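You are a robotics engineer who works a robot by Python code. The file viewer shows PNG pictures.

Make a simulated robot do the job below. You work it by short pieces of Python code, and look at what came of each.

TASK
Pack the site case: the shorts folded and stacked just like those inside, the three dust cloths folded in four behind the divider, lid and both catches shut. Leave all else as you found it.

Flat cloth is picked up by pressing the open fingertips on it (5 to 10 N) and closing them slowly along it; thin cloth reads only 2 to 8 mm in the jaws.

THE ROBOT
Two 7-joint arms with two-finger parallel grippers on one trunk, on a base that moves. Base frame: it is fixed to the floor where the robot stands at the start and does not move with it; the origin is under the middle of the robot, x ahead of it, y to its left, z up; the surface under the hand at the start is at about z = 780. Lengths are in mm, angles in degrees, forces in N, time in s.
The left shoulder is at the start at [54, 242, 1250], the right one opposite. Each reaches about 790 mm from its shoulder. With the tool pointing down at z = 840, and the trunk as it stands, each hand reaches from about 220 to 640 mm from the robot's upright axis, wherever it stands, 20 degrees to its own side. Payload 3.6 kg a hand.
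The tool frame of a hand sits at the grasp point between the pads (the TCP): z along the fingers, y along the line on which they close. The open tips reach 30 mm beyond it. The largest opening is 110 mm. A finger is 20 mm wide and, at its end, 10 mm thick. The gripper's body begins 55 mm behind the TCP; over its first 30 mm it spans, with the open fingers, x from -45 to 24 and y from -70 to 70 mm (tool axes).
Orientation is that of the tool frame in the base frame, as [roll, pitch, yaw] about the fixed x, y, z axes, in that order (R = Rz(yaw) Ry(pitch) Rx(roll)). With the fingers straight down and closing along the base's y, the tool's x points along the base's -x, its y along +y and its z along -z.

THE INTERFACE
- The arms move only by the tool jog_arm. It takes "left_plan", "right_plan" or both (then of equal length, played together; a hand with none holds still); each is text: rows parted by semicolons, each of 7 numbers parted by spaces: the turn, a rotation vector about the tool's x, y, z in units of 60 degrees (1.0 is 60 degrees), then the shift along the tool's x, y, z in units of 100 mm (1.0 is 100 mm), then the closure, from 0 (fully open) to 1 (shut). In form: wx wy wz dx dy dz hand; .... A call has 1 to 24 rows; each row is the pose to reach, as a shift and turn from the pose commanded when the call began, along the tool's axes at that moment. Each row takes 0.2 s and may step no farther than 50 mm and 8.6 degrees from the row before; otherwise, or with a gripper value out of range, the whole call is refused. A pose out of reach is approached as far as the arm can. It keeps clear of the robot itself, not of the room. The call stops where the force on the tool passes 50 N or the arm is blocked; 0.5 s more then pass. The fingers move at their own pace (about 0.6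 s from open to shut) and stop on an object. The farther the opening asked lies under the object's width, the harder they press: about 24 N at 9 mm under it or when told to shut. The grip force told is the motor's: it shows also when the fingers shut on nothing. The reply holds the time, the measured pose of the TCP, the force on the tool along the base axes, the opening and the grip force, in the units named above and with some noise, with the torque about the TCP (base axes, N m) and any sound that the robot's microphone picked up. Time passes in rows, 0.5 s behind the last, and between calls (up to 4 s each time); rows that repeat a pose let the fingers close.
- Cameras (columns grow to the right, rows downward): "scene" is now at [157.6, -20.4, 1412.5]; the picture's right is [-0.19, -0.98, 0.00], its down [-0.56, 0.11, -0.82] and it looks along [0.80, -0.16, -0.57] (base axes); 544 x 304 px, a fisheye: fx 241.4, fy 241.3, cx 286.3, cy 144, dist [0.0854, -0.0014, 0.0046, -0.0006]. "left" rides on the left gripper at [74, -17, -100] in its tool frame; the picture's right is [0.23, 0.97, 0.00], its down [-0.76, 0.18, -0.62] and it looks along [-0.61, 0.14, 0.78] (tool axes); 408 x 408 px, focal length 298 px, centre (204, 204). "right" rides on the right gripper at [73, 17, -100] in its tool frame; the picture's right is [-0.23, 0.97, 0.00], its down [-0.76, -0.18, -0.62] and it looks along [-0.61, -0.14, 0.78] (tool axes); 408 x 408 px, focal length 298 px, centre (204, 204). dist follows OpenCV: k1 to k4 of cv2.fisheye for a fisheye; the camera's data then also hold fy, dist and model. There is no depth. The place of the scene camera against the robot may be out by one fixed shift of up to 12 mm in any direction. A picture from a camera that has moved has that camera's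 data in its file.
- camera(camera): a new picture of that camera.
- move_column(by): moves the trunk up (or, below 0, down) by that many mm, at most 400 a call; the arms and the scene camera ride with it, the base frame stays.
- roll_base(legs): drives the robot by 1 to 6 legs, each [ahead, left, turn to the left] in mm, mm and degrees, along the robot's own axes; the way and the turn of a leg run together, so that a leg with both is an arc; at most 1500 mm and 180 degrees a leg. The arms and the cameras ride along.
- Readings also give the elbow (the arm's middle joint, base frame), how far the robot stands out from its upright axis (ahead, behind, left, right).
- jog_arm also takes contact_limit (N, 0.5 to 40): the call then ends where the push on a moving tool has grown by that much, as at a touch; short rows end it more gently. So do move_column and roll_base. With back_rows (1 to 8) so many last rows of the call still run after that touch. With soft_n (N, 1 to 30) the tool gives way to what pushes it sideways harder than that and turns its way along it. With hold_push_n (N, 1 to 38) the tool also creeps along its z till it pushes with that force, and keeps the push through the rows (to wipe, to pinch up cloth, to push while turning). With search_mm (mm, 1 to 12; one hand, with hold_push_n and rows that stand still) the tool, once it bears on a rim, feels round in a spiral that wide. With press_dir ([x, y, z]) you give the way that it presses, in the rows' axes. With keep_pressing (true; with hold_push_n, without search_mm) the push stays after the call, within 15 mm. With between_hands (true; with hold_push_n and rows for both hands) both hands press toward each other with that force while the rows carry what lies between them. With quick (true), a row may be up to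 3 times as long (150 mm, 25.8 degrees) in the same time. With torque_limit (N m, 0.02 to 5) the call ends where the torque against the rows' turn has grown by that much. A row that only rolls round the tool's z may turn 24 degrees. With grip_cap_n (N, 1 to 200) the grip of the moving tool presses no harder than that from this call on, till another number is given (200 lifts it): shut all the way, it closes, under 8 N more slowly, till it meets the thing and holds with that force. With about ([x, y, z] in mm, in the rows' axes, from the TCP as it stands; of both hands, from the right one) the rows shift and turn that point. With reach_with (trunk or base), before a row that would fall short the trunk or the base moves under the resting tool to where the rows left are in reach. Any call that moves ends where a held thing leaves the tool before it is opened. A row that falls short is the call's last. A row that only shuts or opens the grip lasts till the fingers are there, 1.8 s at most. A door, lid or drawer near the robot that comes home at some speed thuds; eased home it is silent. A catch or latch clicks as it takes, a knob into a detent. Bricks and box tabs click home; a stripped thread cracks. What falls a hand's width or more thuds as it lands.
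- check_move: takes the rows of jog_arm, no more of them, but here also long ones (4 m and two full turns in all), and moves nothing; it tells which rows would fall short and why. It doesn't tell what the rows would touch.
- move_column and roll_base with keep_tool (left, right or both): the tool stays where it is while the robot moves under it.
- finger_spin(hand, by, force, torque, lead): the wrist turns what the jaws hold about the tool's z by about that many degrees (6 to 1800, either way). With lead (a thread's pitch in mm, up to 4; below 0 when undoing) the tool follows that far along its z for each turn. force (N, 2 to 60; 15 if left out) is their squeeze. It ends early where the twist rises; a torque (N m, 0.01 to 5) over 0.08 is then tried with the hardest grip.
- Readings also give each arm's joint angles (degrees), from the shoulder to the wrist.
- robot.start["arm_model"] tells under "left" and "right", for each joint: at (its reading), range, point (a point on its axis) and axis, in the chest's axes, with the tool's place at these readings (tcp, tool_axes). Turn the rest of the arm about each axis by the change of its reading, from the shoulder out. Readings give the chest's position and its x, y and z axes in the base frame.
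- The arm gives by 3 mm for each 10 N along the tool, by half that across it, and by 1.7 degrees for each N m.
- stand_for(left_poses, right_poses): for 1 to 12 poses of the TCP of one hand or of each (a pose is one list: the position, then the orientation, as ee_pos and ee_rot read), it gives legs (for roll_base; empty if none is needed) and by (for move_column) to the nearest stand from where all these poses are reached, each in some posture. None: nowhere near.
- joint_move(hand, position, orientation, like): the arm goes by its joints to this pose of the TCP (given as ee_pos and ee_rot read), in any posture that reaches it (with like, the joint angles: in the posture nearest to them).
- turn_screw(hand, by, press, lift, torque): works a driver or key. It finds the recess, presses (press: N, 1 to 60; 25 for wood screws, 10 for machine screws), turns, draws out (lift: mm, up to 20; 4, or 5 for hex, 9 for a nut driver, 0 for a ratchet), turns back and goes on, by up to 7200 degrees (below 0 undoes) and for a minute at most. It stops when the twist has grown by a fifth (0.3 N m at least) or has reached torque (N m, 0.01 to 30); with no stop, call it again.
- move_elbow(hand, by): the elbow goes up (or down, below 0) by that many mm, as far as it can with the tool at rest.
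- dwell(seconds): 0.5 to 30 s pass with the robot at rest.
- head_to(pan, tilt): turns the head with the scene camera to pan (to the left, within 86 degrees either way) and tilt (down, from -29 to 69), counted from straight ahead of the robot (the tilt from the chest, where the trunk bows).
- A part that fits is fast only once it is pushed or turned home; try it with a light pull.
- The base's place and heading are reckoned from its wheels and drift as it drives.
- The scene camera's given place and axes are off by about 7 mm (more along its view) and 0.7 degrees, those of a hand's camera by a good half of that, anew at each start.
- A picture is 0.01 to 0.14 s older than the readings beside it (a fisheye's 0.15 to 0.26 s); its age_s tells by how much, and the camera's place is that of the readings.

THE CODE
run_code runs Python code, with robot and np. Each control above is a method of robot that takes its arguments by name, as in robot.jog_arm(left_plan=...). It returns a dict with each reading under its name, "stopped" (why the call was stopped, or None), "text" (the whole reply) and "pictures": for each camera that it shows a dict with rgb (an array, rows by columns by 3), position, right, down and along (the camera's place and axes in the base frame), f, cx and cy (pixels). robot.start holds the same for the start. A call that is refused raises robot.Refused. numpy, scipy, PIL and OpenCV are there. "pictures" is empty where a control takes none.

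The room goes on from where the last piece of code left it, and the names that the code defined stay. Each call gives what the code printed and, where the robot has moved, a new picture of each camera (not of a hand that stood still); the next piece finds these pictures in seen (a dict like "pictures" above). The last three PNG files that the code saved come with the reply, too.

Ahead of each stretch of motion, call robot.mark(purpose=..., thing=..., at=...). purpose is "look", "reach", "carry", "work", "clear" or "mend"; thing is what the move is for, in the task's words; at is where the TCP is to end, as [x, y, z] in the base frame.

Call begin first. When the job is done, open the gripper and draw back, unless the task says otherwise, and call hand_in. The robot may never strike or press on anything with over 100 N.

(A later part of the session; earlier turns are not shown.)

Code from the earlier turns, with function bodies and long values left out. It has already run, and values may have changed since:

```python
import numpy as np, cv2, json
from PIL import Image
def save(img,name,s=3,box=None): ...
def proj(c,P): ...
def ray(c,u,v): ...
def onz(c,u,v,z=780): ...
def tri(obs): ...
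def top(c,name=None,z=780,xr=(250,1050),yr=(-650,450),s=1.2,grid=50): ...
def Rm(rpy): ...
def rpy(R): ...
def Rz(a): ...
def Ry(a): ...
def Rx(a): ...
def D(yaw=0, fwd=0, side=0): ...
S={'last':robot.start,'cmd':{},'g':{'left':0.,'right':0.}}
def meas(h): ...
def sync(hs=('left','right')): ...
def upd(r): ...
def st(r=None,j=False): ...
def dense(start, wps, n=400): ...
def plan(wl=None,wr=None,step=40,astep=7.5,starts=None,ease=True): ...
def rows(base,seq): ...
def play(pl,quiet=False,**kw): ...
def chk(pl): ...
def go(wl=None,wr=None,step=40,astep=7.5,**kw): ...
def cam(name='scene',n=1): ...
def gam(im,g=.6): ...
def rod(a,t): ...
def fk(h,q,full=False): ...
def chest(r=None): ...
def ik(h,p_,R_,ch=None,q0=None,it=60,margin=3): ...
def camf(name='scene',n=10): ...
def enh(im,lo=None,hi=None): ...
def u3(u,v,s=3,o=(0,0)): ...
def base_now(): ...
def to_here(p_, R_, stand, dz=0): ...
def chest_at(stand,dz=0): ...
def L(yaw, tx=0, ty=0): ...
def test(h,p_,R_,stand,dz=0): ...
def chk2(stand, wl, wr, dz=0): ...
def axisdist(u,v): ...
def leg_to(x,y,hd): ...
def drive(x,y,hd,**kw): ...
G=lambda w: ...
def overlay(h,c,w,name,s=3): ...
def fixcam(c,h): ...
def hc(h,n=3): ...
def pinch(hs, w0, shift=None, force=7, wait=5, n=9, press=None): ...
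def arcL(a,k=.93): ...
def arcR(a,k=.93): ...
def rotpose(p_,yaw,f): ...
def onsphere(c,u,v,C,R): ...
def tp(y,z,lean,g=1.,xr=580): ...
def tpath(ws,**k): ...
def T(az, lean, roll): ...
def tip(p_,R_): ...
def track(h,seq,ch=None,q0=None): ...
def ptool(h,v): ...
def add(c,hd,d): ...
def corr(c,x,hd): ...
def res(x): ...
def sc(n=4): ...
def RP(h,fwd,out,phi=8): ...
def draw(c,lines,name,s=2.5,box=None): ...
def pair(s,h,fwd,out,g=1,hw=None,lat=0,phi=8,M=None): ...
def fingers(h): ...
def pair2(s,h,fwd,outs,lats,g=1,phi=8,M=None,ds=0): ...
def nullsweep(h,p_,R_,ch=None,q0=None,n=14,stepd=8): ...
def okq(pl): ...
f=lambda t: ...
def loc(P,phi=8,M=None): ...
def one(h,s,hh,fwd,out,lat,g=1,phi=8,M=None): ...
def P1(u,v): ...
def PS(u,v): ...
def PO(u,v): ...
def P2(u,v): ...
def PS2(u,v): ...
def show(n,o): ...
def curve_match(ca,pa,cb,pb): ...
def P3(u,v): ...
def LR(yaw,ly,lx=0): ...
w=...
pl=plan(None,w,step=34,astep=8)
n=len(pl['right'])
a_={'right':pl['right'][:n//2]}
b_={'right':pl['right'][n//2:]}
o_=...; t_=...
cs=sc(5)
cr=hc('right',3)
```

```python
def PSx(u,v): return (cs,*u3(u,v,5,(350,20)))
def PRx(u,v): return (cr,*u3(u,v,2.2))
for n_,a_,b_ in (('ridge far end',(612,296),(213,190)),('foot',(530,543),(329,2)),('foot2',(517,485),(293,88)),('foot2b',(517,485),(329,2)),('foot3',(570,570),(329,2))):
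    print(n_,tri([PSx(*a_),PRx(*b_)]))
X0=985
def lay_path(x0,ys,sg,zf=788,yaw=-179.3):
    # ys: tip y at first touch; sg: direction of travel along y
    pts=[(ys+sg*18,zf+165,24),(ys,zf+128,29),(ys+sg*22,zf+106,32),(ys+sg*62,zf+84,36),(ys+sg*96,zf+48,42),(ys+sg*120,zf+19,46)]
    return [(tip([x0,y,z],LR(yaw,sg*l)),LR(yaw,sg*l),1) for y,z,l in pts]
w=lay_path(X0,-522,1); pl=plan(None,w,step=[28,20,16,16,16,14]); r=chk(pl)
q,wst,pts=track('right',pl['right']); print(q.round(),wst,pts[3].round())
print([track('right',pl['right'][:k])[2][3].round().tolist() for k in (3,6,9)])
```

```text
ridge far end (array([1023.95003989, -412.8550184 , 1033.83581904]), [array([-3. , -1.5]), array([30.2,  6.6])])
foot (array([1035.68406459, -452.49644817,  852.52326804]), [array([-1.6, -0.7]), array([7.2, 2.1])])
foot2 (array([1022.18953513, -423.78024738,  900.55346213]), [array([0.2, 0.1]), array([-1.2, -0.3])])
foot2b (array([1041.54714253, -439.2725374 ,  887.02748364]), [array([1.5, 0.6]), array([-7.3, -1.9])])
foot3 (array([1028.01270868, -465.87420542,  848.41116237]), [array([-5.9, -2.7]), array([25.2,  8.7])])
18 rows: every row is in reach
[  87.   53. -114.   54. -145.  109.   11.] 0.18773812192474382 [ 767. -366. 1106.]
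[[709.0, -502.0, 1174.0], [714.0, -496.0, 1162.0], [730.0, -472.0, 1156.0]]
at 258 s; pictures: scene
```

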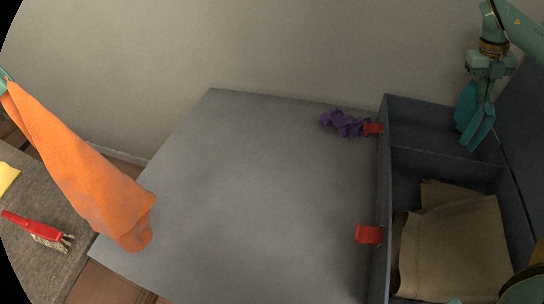

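```python
def lay_path(x0,ys,sg,zf=788,yaw=-179.3):
    pts=[(ys+sg*18,zf+170,24),(ys,zf+134,29),(ys+sg*20,zf+112,32),(ys+sg*62,zf+88,36),(ys+sg*98,zf+50,42),(ys+sg*122,zf+20,46)]
    return [(tip([x0,y,z],LR(yaw,sg*l)),LR(yaw,sg*l),1) for y,z,l in pts]
w=lay_path(X0,-522,1); pl=plan(None,w[:5],step=[28,20,16,16,16]); r=chk(pl)
if 'short' not in r['text']:
    robot.mark(purpose='carry',thing='dust cloth (teal), lay it behind the divider',at=w[-1][0].round().tolist())
    play(pl)
    cs=sc(5); cr=hc('right',3); save(gam(cs['rgb']),'a.png',6,(370,50,530,200)); save(gam(cr['rgb']),'b.png',2.2)
```

```text
15 rows: every row is in reach
t 261.0 stopped: None
  left [491.6, 261.2, 1244.4] [178.4, -12.9, -44.9] F [0.3, 0.6, -0.8] w 1.9 gf 23.9 
  right [985.3, -402.9, 859.4] [138.1, 0.5, 0.4] F [0.0, -0.4, -0.5] w 4.1 gf 24.3
at 261 s; pictures: scene, right, a.png, b.png
```

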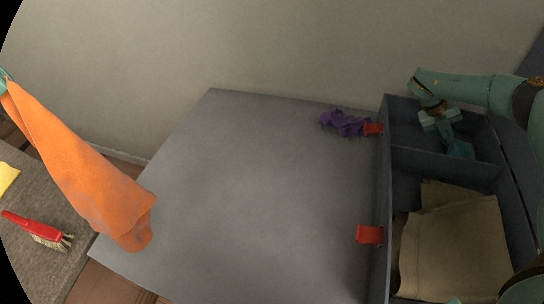

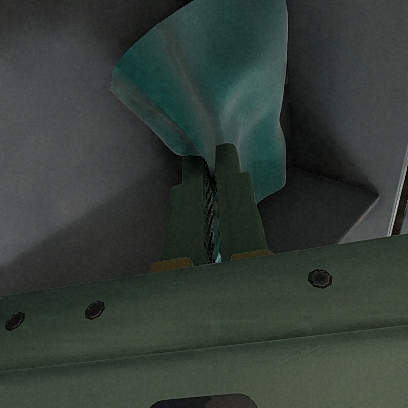

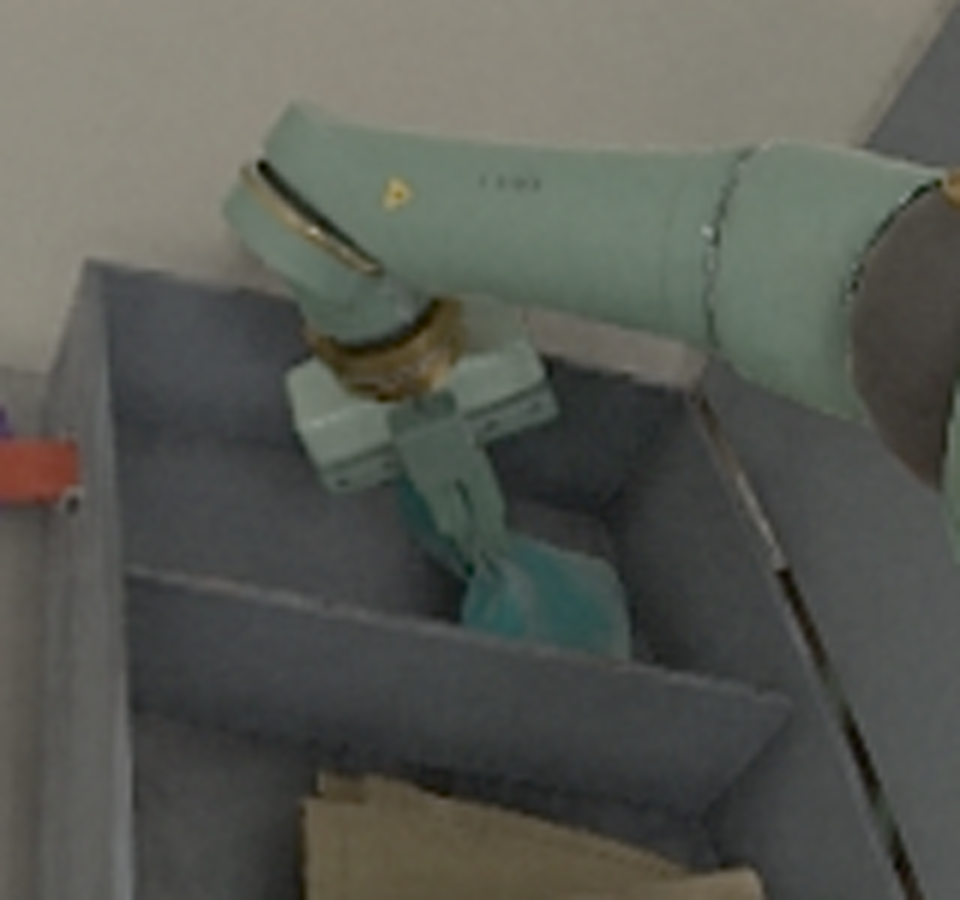

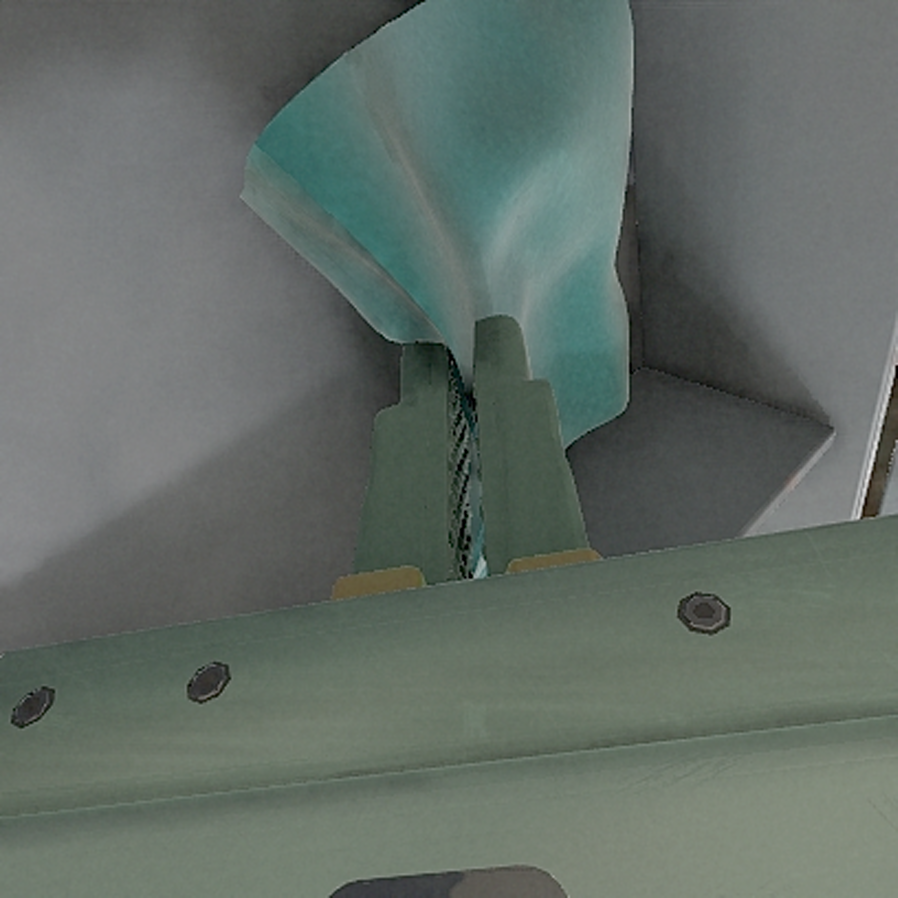

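```python
def W(x,y,z,l,g,yaw=-179.3): R_=LR(yaw,l); return (tip([x,y,z],R_),R_,g)
w1=[W(X0,-412,809,46,1)]
robot.mark(purpose='carry',thing='dust cloth (teal), lay it behind the divider',at=w1[-1][0].round().tolist())
play(plan(None,w1,step=10),contact_limit=7)
cr=hc('right',2); save(gam(cr['rgb']),'b.png',2.2)
```

```text
t 262.9 stopped: None
  left [491.4, 261.2, 1244.4] [178.4, -12.9, -44.9] F [0.4, 0.2, -1.0] w 1.9 gf 24.0 
  right [985.4, -389.9, 829.6] [134.1, 0.4, 0.3] F [0.0, -0.2, 0.1] w 4.1 gf 23.7
at 263 s; pictures: scene, right, b.png
```

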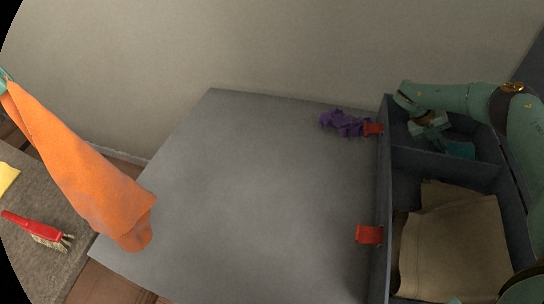

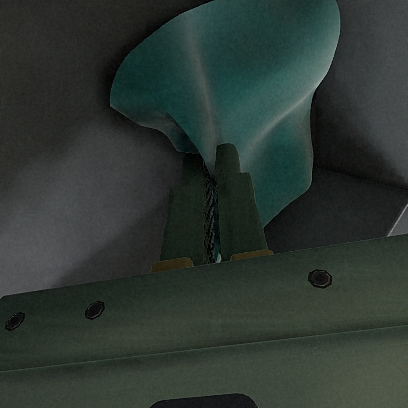

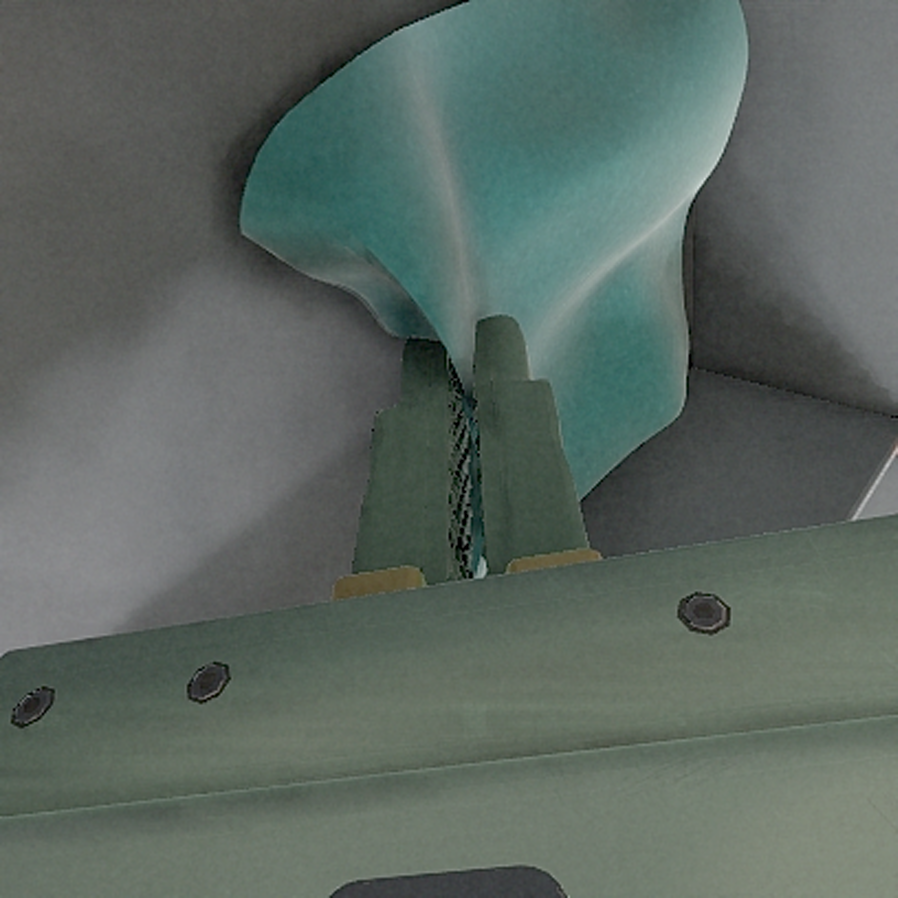

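```python
cs=sc(8); save(enh(cs['rgb']) if False else gam(cs['rgb']),'a.png',10,(405,100,495,175)); cr=hc('right',3)
Image.fromarray(gam(top(cr,None,800,(870,1110),(-580,-340),3,25))).save('c.png')
```

```text
at 263 s; pictures: a.png, c.png
```

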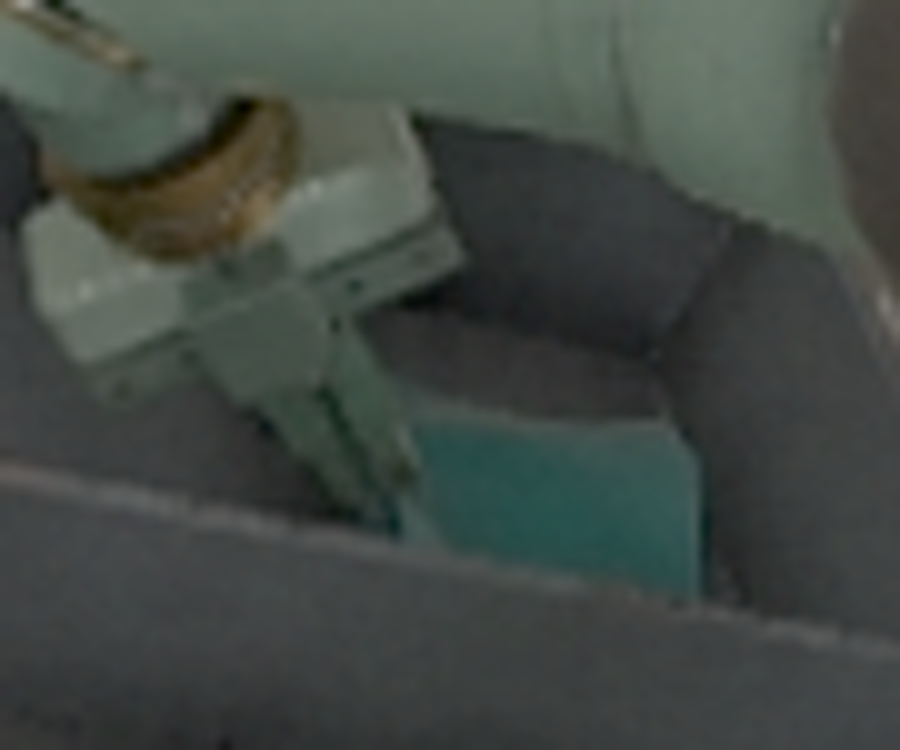

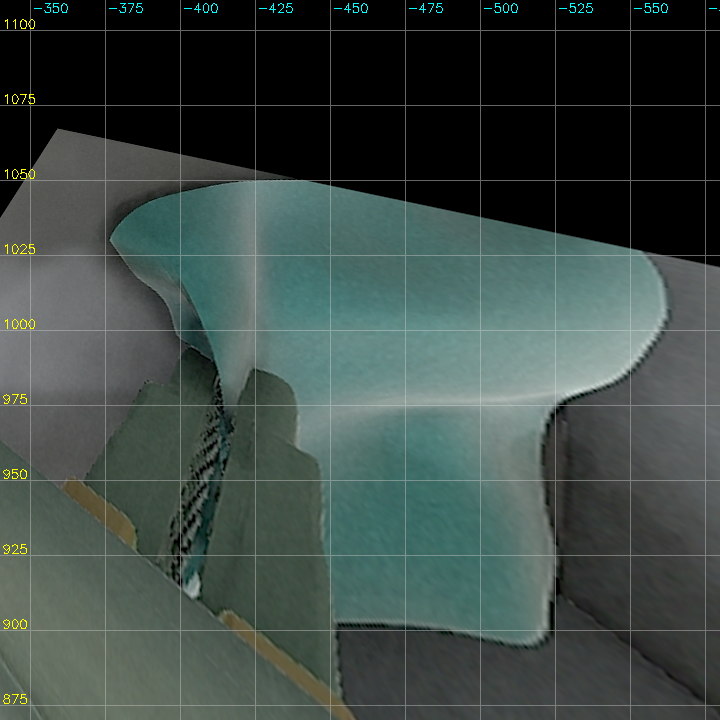

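```python
w2=[W(X0,-412,810,46,G(17)),W(X0,-409,812,46,G(20)),W(X0,-394,823,45,G(20)),W(X0,-378,838,38,G(22)),W(X0-3,-374,885,26,G(26)),W(X0-25,-372,975,14,G(34))]
pl=plan(None,w2,step=[1,4,10,12,22,30]); r=chk(pl)
if 'short' not in r['text']:
    robot.mark(purpose='clear',thing='dust cloth (teal), let go',at=w2[-1][0].round().tolist())
    play(pl)
    cs=sc(8); save(gam(cs['rgb']),'a.png',8,(385,80,505,185)); cr=hc('right',3); save(gam(cr['rgb']),'b.png',2.2)
    Image.fromarray(gam(top(cr,None,797,(870,1110),(-580,-340),3,25))).save('c.png')
```

```text
13 rows: every row is in reach
t 266.4 stopped: None
  left [491.7, 261.5, 1244.2] [178.4, -12.9, -44.9] F [0.4, 0.2, -0.8] w 1.9 gf 24.3 
  right [960.1, -363.9, 1003.8] [166.0, 0.1, 0.8] F [-0.1, -0.7, -0.2] w 33.6 gf 0.0
at 266 s; pictures: scene, right, a.png, b.png, c.png
```

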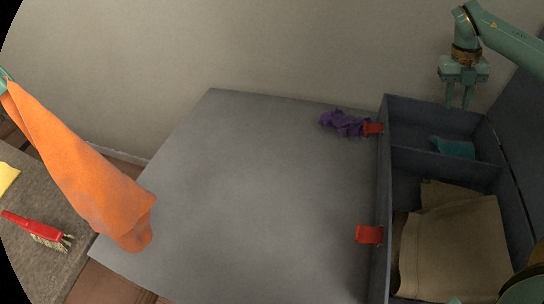

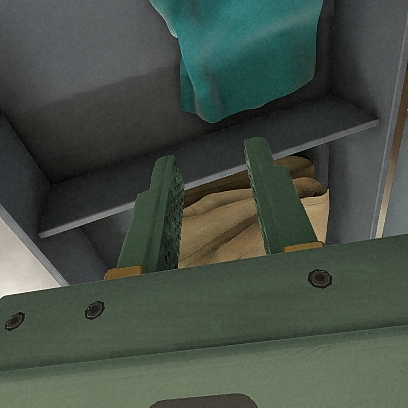

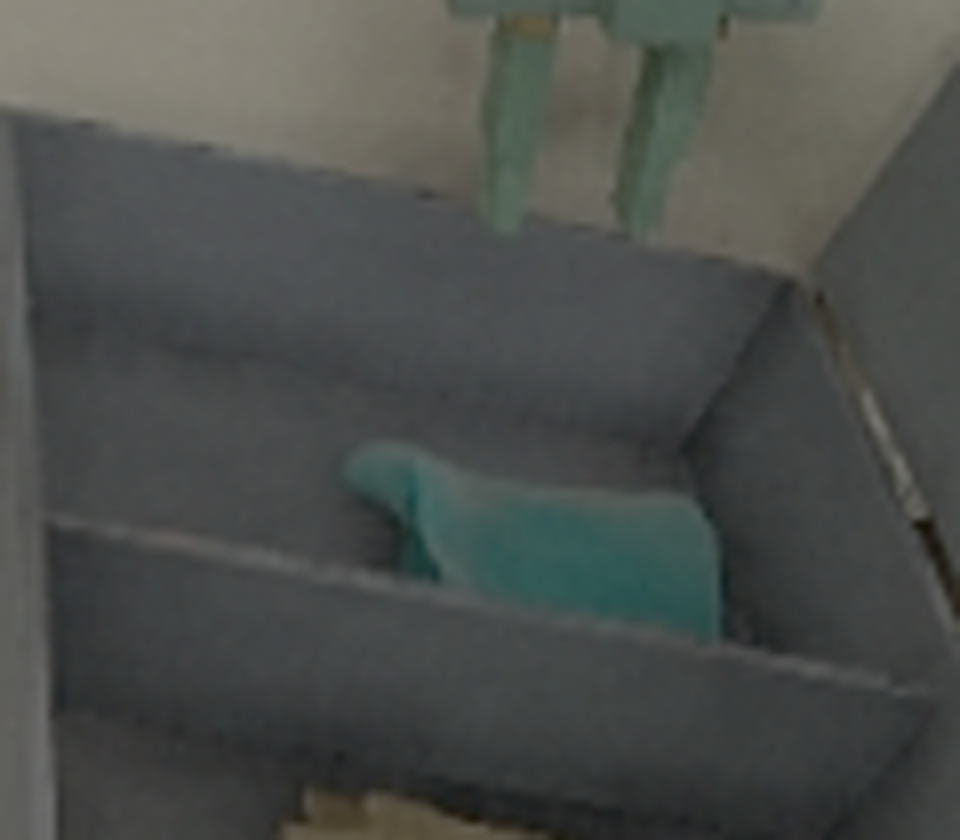

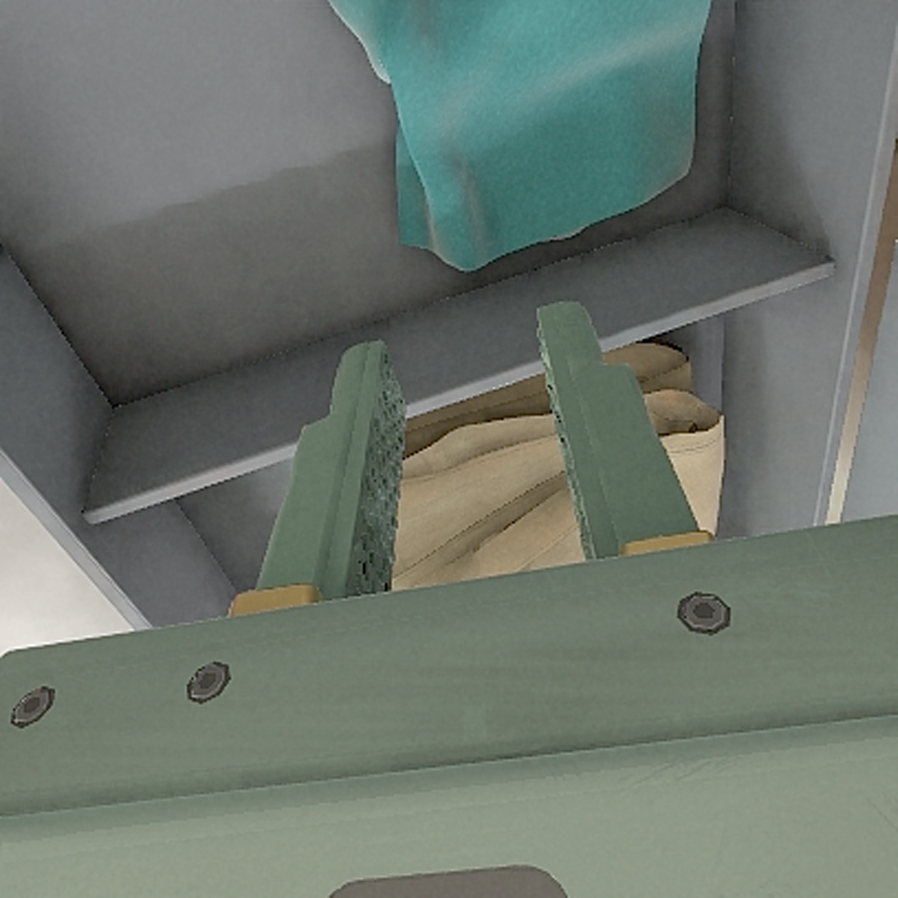

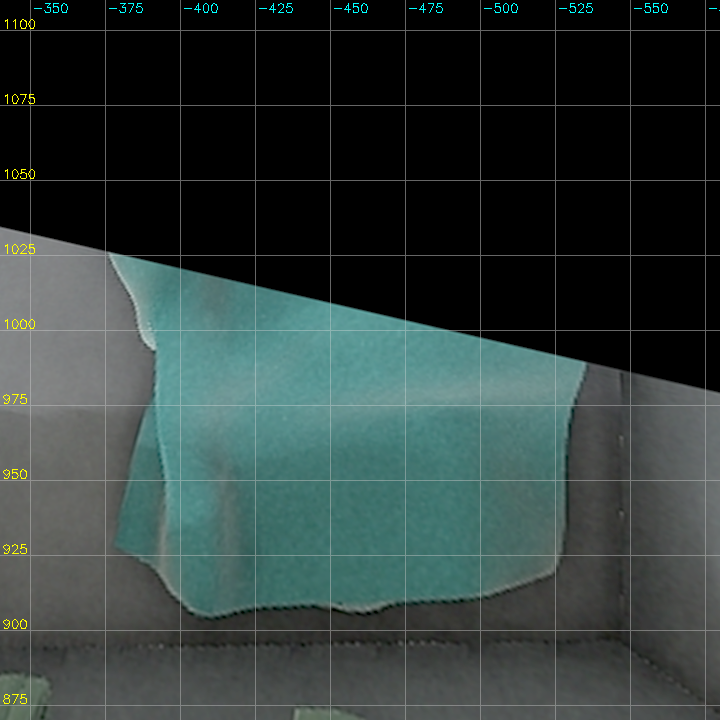

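```python
R_=L(-112,-4,8); w=[(tip([965,-365,985],R_),R_,G(40))]
pl=plan(None,w,step=30,astep=8); r=chk(pl)
if 'short' not in r['text']:
    robot.mark(purpose='clear',thing='dust cloth (teal), draw back',at=w[-1][0].round().tolist())
    cr_a=cr
    play(pl); cr=hc('right',4); save(gam(cr['rgb']),'b.png',2.4)
    Image.fromarray(gam(top(cr,None,797,(870,1110),(-580,-340),3,25))).save('c.png')
```

```text
10 rows: every row is in reach
t 269.0 stopped: None
  left [491.6, 261.2, 1244.4] [178.4, -12.9, -44.9] F [0.1, 0.2, -1.0] w 1.9 gf 24.2 
  right [962.8, -360.0, 1014.0] [173.2, 5.8, 67.9] F [0.6, 0.1, -0.2] w 39.6 gf 0.0
at 269 s; pictures: scene, right, b.png, c.png
```

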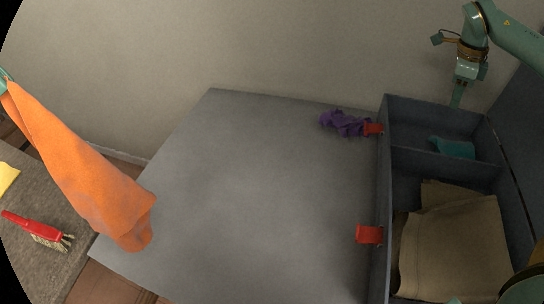

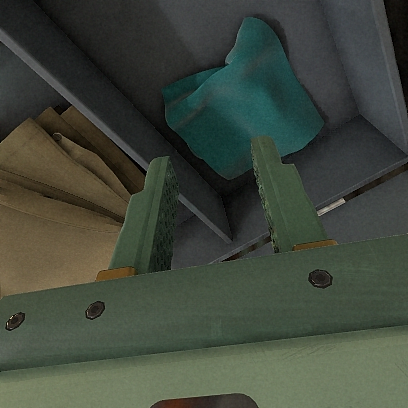

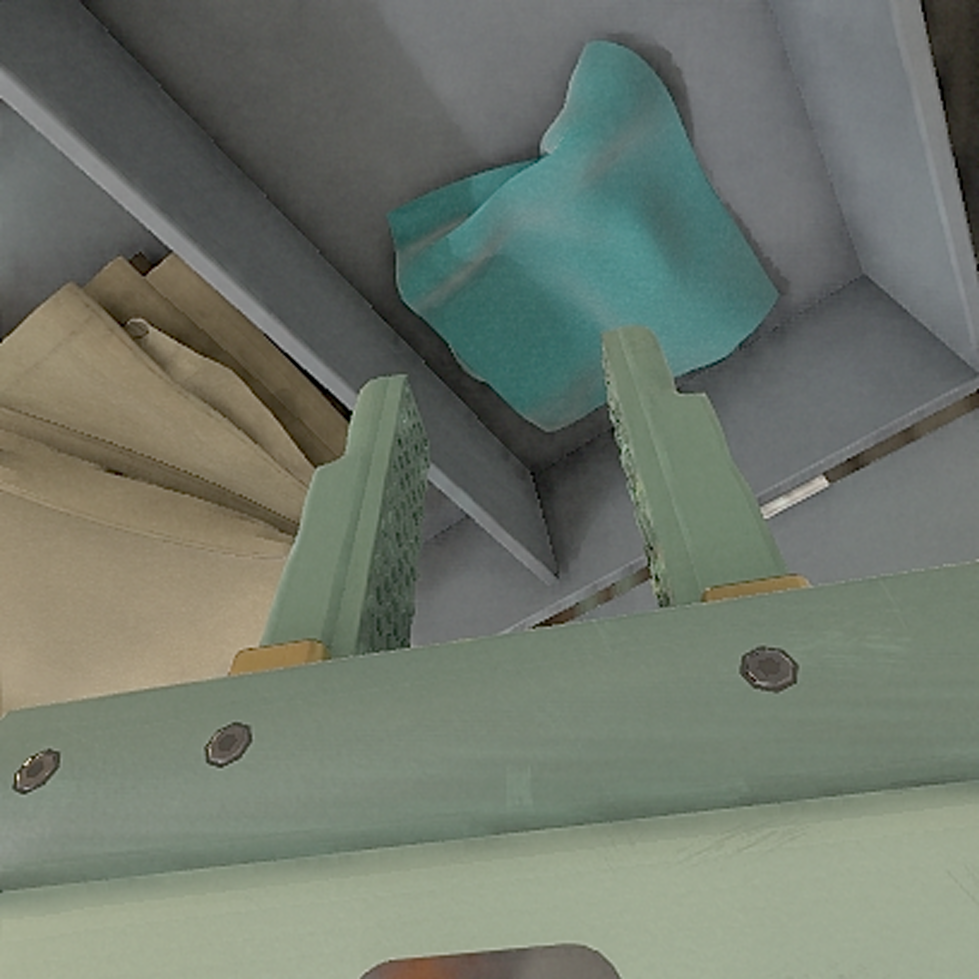

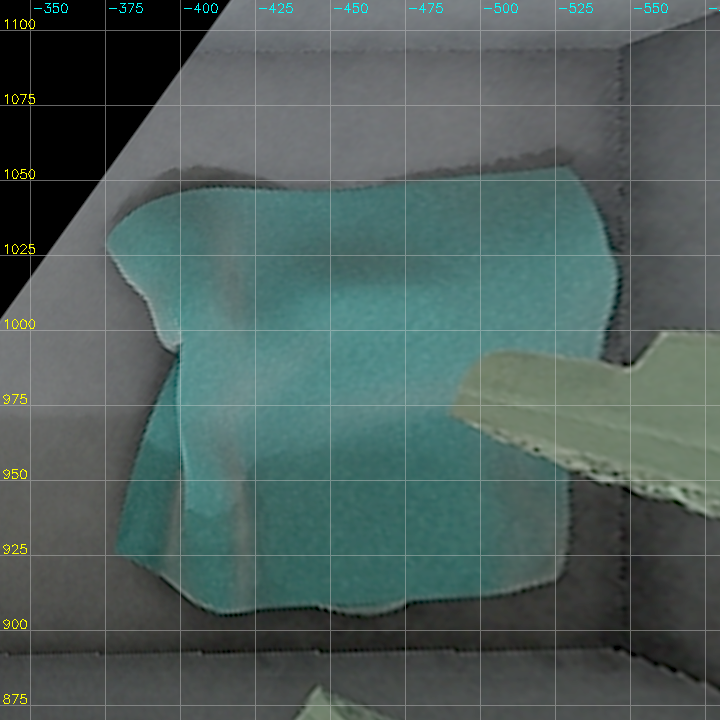

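```python
R_=L(-92,0,4)
w=[(tip([974,-400,880],R_),R_,G(22)),(tip([974,-404,834],R_),R_,G(22))]
w2=[(tip([974,-396,812],R_),R_,G(22)),(tip([974,-391,796],R_),R_,G(22))]
pl=plan(None,w+w2,step=30); r=chk(pl)
if 'short' not in r['text']:
    robot.mark(purpose='work',thing='dust cloth (teal), press the fold flat',at=w2[-1][0].round().tolist())
    go(None,w,step=[34,22]); go(None,w2,step=6,contact_limit=5)
    cr=hc('right',2); save(gam(cr['rgb']),'b.png',2.2)
```

```text
8 rows: every row is in reach
t 270.9 stopped: None
  left [491.4, 261.2, 1244.4] [178.4, -12.9, -44.9] F [0.4, 0.3, -0.8] w 1.9 gf 24.3 
  right [974.7, -400.9, 863.0] [179.8, 4.0, 88.0] F [-0.1, 0.1, -0.1] w 22.6 gf 0.0 
t 273.0 stopped: None
  left [491.6, 261.3, 1244.3] [178.4, -12.9, -44.9] F [0.4, 0.3, -0.6] w 1.9 gf 24.1 
  right [975.0, -387.5, 825.1] [-180.0, 4.0, 87.9] F [-0.2, -0.4, 0.6] w 21.5 gf 0.0
at 273 s; pictures: scene, right, b.png
```

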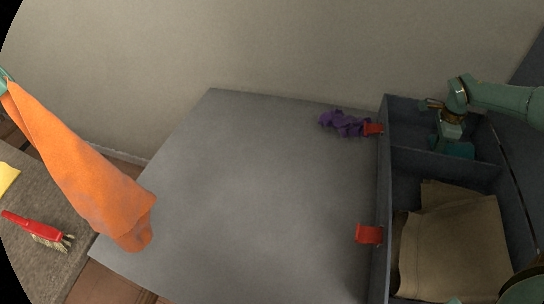

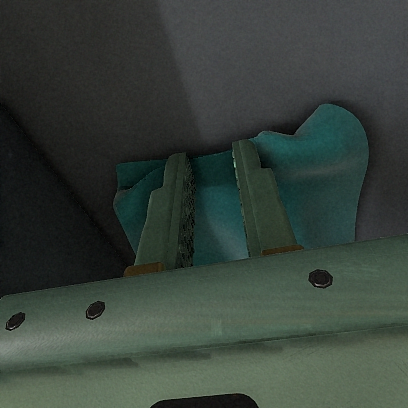

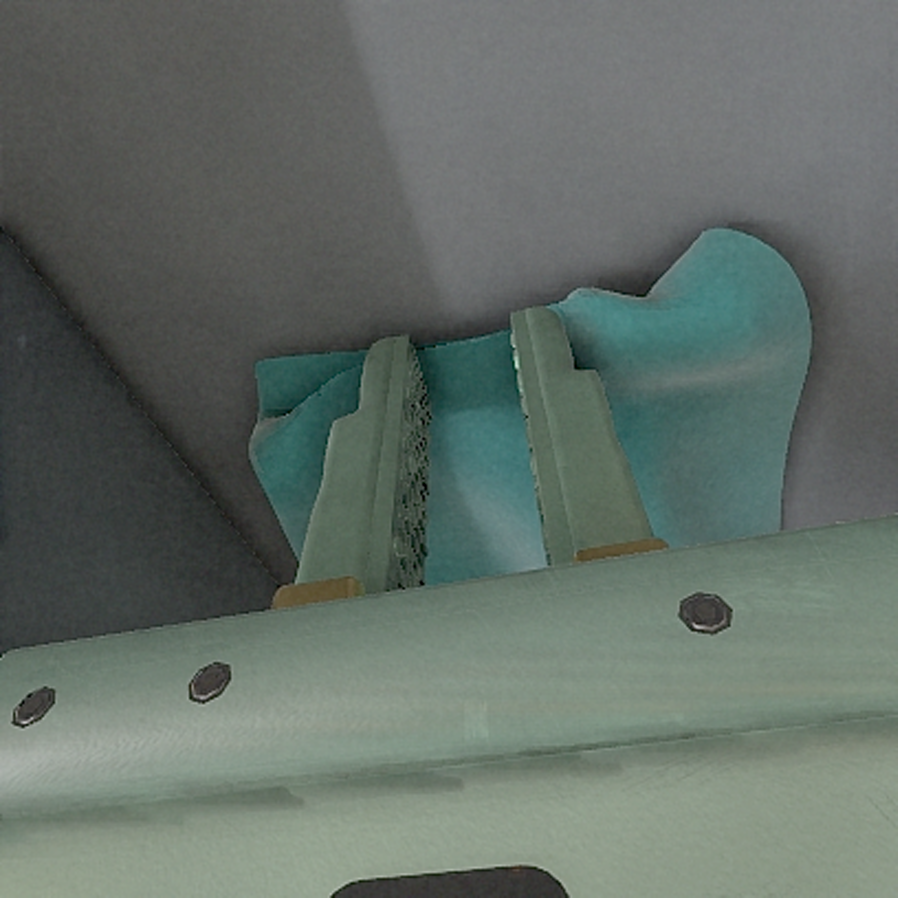

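```python
R_=L(-95,-5,8); w=[(tip([974,-390,850],L(-92,0,4)),L(-92,0,4),G(26)),(tip([955,-345,985],R_),R_,G(40))]
pl=plan(None,w,step=[22,34]); r=chk(pl)
if 'short' not in r['text']:
    robot.mark(purpose='clear',thing='dust cloth (teal), draw back',at=w[-1][0].round().tolist())
    play(pl); cr=hc('right',4); cs=sc(6); cl=hc('left',3)
    Image.fromarray(gam(top(cr,None,797,(870,1110),(-580,-340),3,25))).save('c.png')
    save(gam(cs['rgb']),'a.png',5,(0,60,190,270)); save(gam(cl['rgb']),'b.png',6,(130,10,260,180))
```

```text
8 rows: every row is in reach
t 275.0 stopped: None
  left [491.6, 261.3, 1244.3] [178.4, -12.9, -44.9] F [0.3, 0.2, -0.7] w 1.9 gf 24.3 
  right [952.5, -340.1, 1014.2] [174.3, 7.5, 84.7] F [-0.5, -0.1, 0.1] w 38.5 gf 0.0
at 275 s; pictures: scene, right, c.png, a.png, b.png
```

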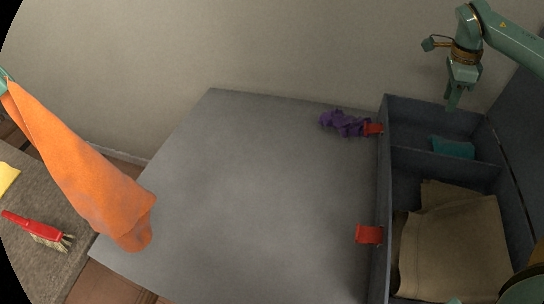

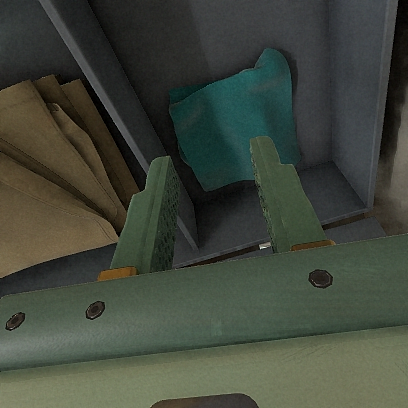

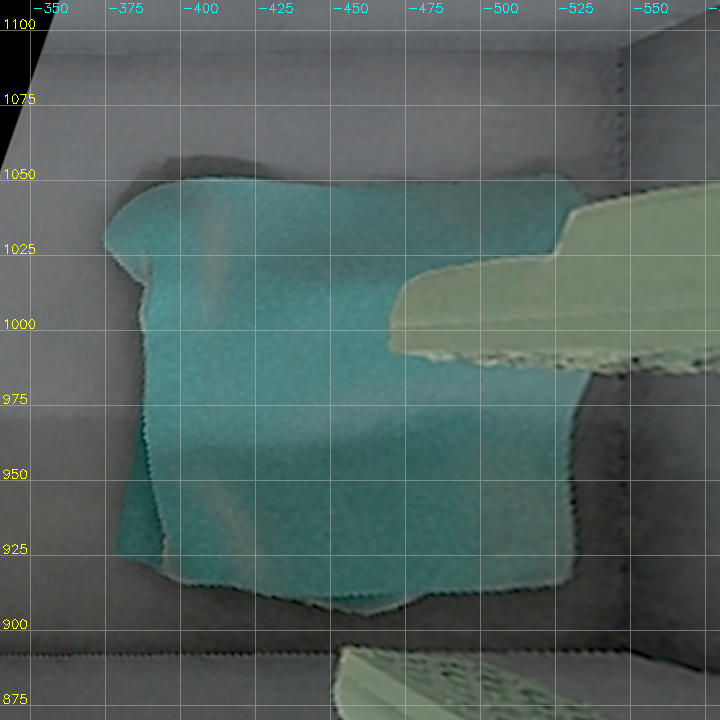

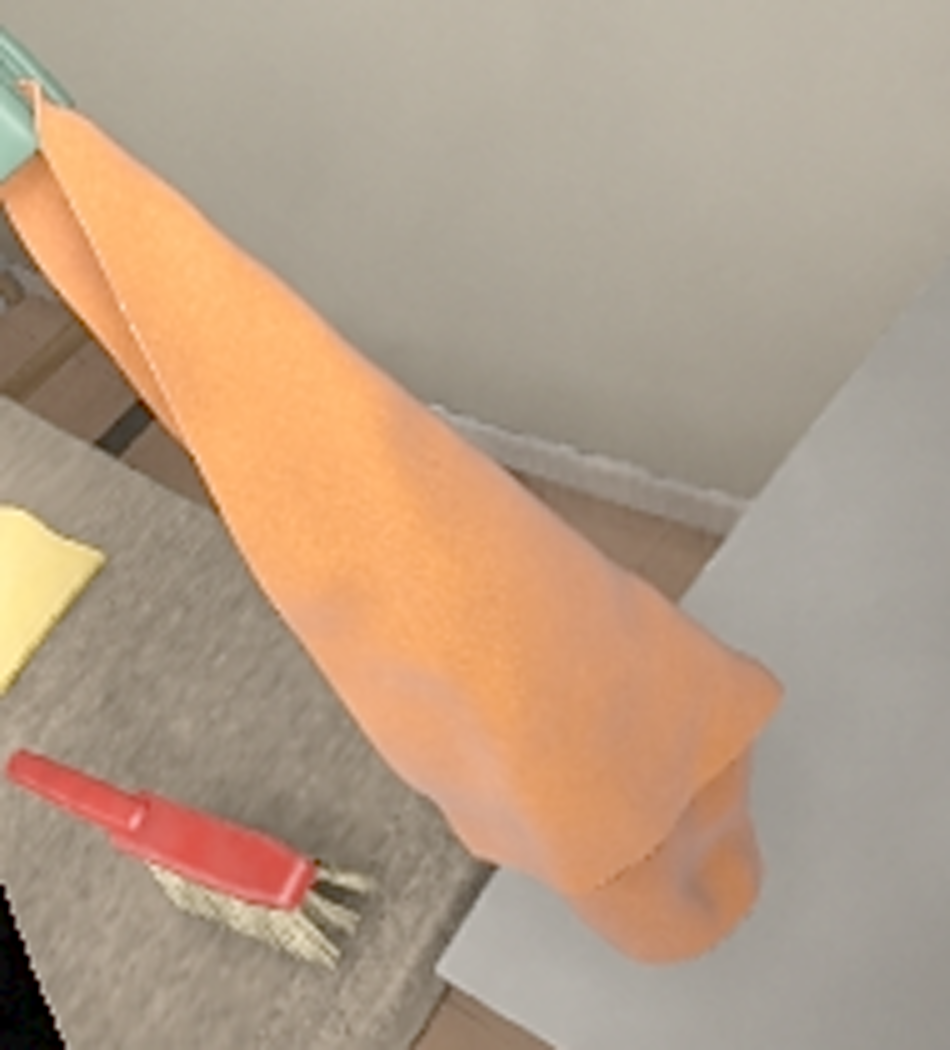

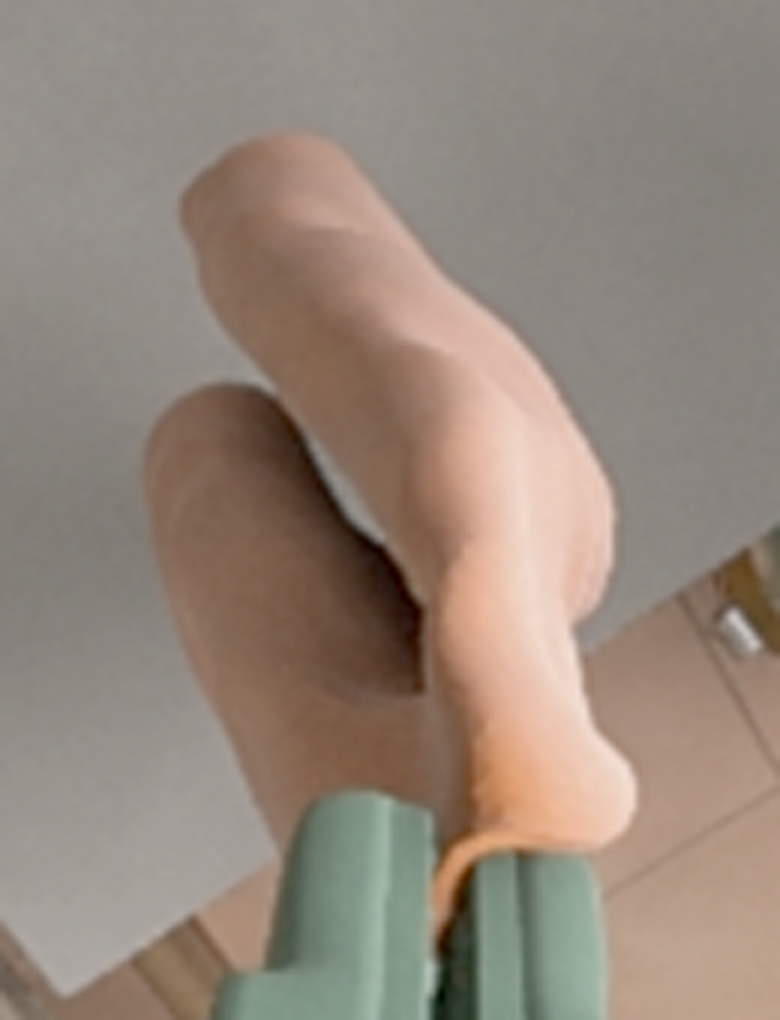

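```python
b0,HD=base_now()
def LB(x,y,z): return b0+Rz(HD)@np.array([x,y,0.])+[0,0,z]
def toL(P): return (Rz(-HD)@(np.array(P,float)-b0)).round(1)
RL0=S['cmd']['left'][1]; print(toL(ptool('left',[0,0,30])),S['last']['left_joint angles'])
def HL(p,rot): R_=Rz(rot)@RL0; return (tip(p,R_),R_,1)
wl=[HL(LB(460,160,1215),55),HL(LB(470,120,1212),115)]
Ra=T(HD+70,35,180); Rb=T(HD+75,78,180)
wr=[(tip([860,-170,1000],Ra),Ra,G(44)),(tip(LB(490,-130,960),Rb),Rb,G(44))]
pl=plan(wl,wr,step=34,astep=7.5); r=chk(pl)
for h in ('left','right'):
    for k in (len(pl[h])//2,len(pl[h])):
        q,w_,pts=track(h,pl[h][:k]); print(h,q.round(),round(w_,1),pts[3].round(),pts[5].round())
```

```text
[ 445.7  185.5 1215.1] [121.0, 41.6, -69.3, 93.7, -119.0, 144.0, -75.3]
17 rows: every row is in reach
left [ 118.   36.  -63.   99. -135.  149.  -20.] 0.2 [ 268.  358. 1260.] [ 473.  243. 1429.]
left [ 123.   23.  -71.   92. -153.  163.   30.] 0.2 [ 321.  319. 1291.] [ 533.  175. 1426.]
right [111.  83. -99.  99. -85.  85. -83.] 0.0 [ 705. -506. 1173.] [ 899. -291. 1181.]
right [  75.   65.  -89.  107.  -20.   35. -112.] 0.1 [ 744. -431. 1099.] [ 808. -165. 1006.]
at 275 s; pictures: scene
```

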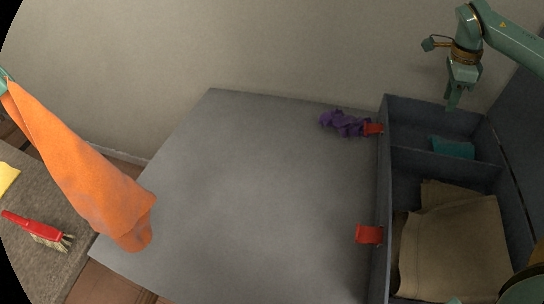

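```python
def HLv(p,yaw,lean=(-3,5)):
    R_=Rz(HD)@L(yaw,*lean); return (tip(p,R_),R_,1)
wl=[HLv(LB(460,160,1215),160,(-3,9)),HLv(LB(480,120,1210),225,(-4,4))]
pl=plan(wl,wr,step=34,astep=7.5); r=chk(pl)
for h in ('left','right'):
    q,w_,pts=track(h,pl[h]); print(h,q.round(),round(w_,1),pts[3].round(),pts[5].round())
if 'short' not in r['text']:
    robot.mark(purpose='reach',thing='dust cloth (orange), second corner',at=wr[-1][0].round().tolist())
    play(pl); print(S['last']['right_elbow'])
```

```text
19 rows: every row is in reach
left [ 117.   24.  -64.   85. -150.  163.   40.] 0.2 [ 325.  329. 1265.] [ 541.  228. 1429.]
right [  75.   65.  -89.  107.  -20.   34. -112.] 0.3 [ 744. -431. 1099.] [ 808. -165. 1006.]
t 279.4 stopped: None
  left [560.0, 225.3, 1239.4] [174.3, -0.1, 82.9] F [0.1, 0.2, -0.9] w 1.9 gf 24.0 
  right [735.9, 6.9, 965.8] [-179.9, -78.1, 112.7] F [-0.3, -0.3, -0.3] w 44.5 gf 0.1 
[746.1, -430.0, 1102.0]
at 279 s; pictures: scene, right, left
```

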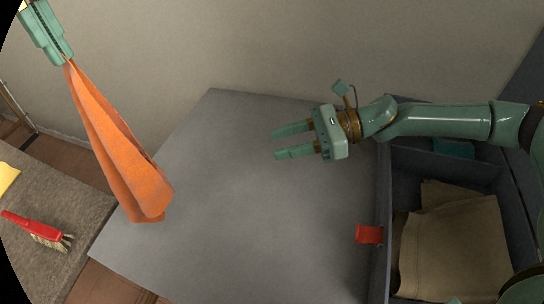

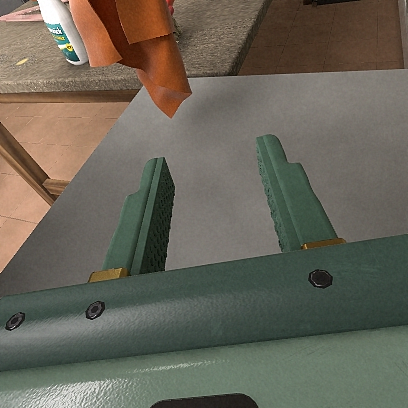

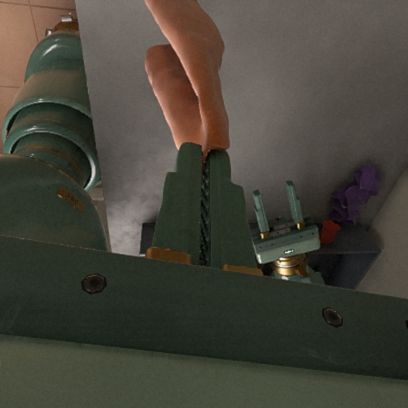

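```python
cs=sc(5); cl=hc('left',3); cr=hc('right',3)
save(gam(cs['rgb']),'a.png',4.5,(0,30,280,270)); save(gam(cl['rgb']),'b.png',4,(100,0,330,220)); save(gam(cr['rgb']),'c.png',2.2)
```

```text
at 281 s; pictures: a.png, b.png, c.png
```

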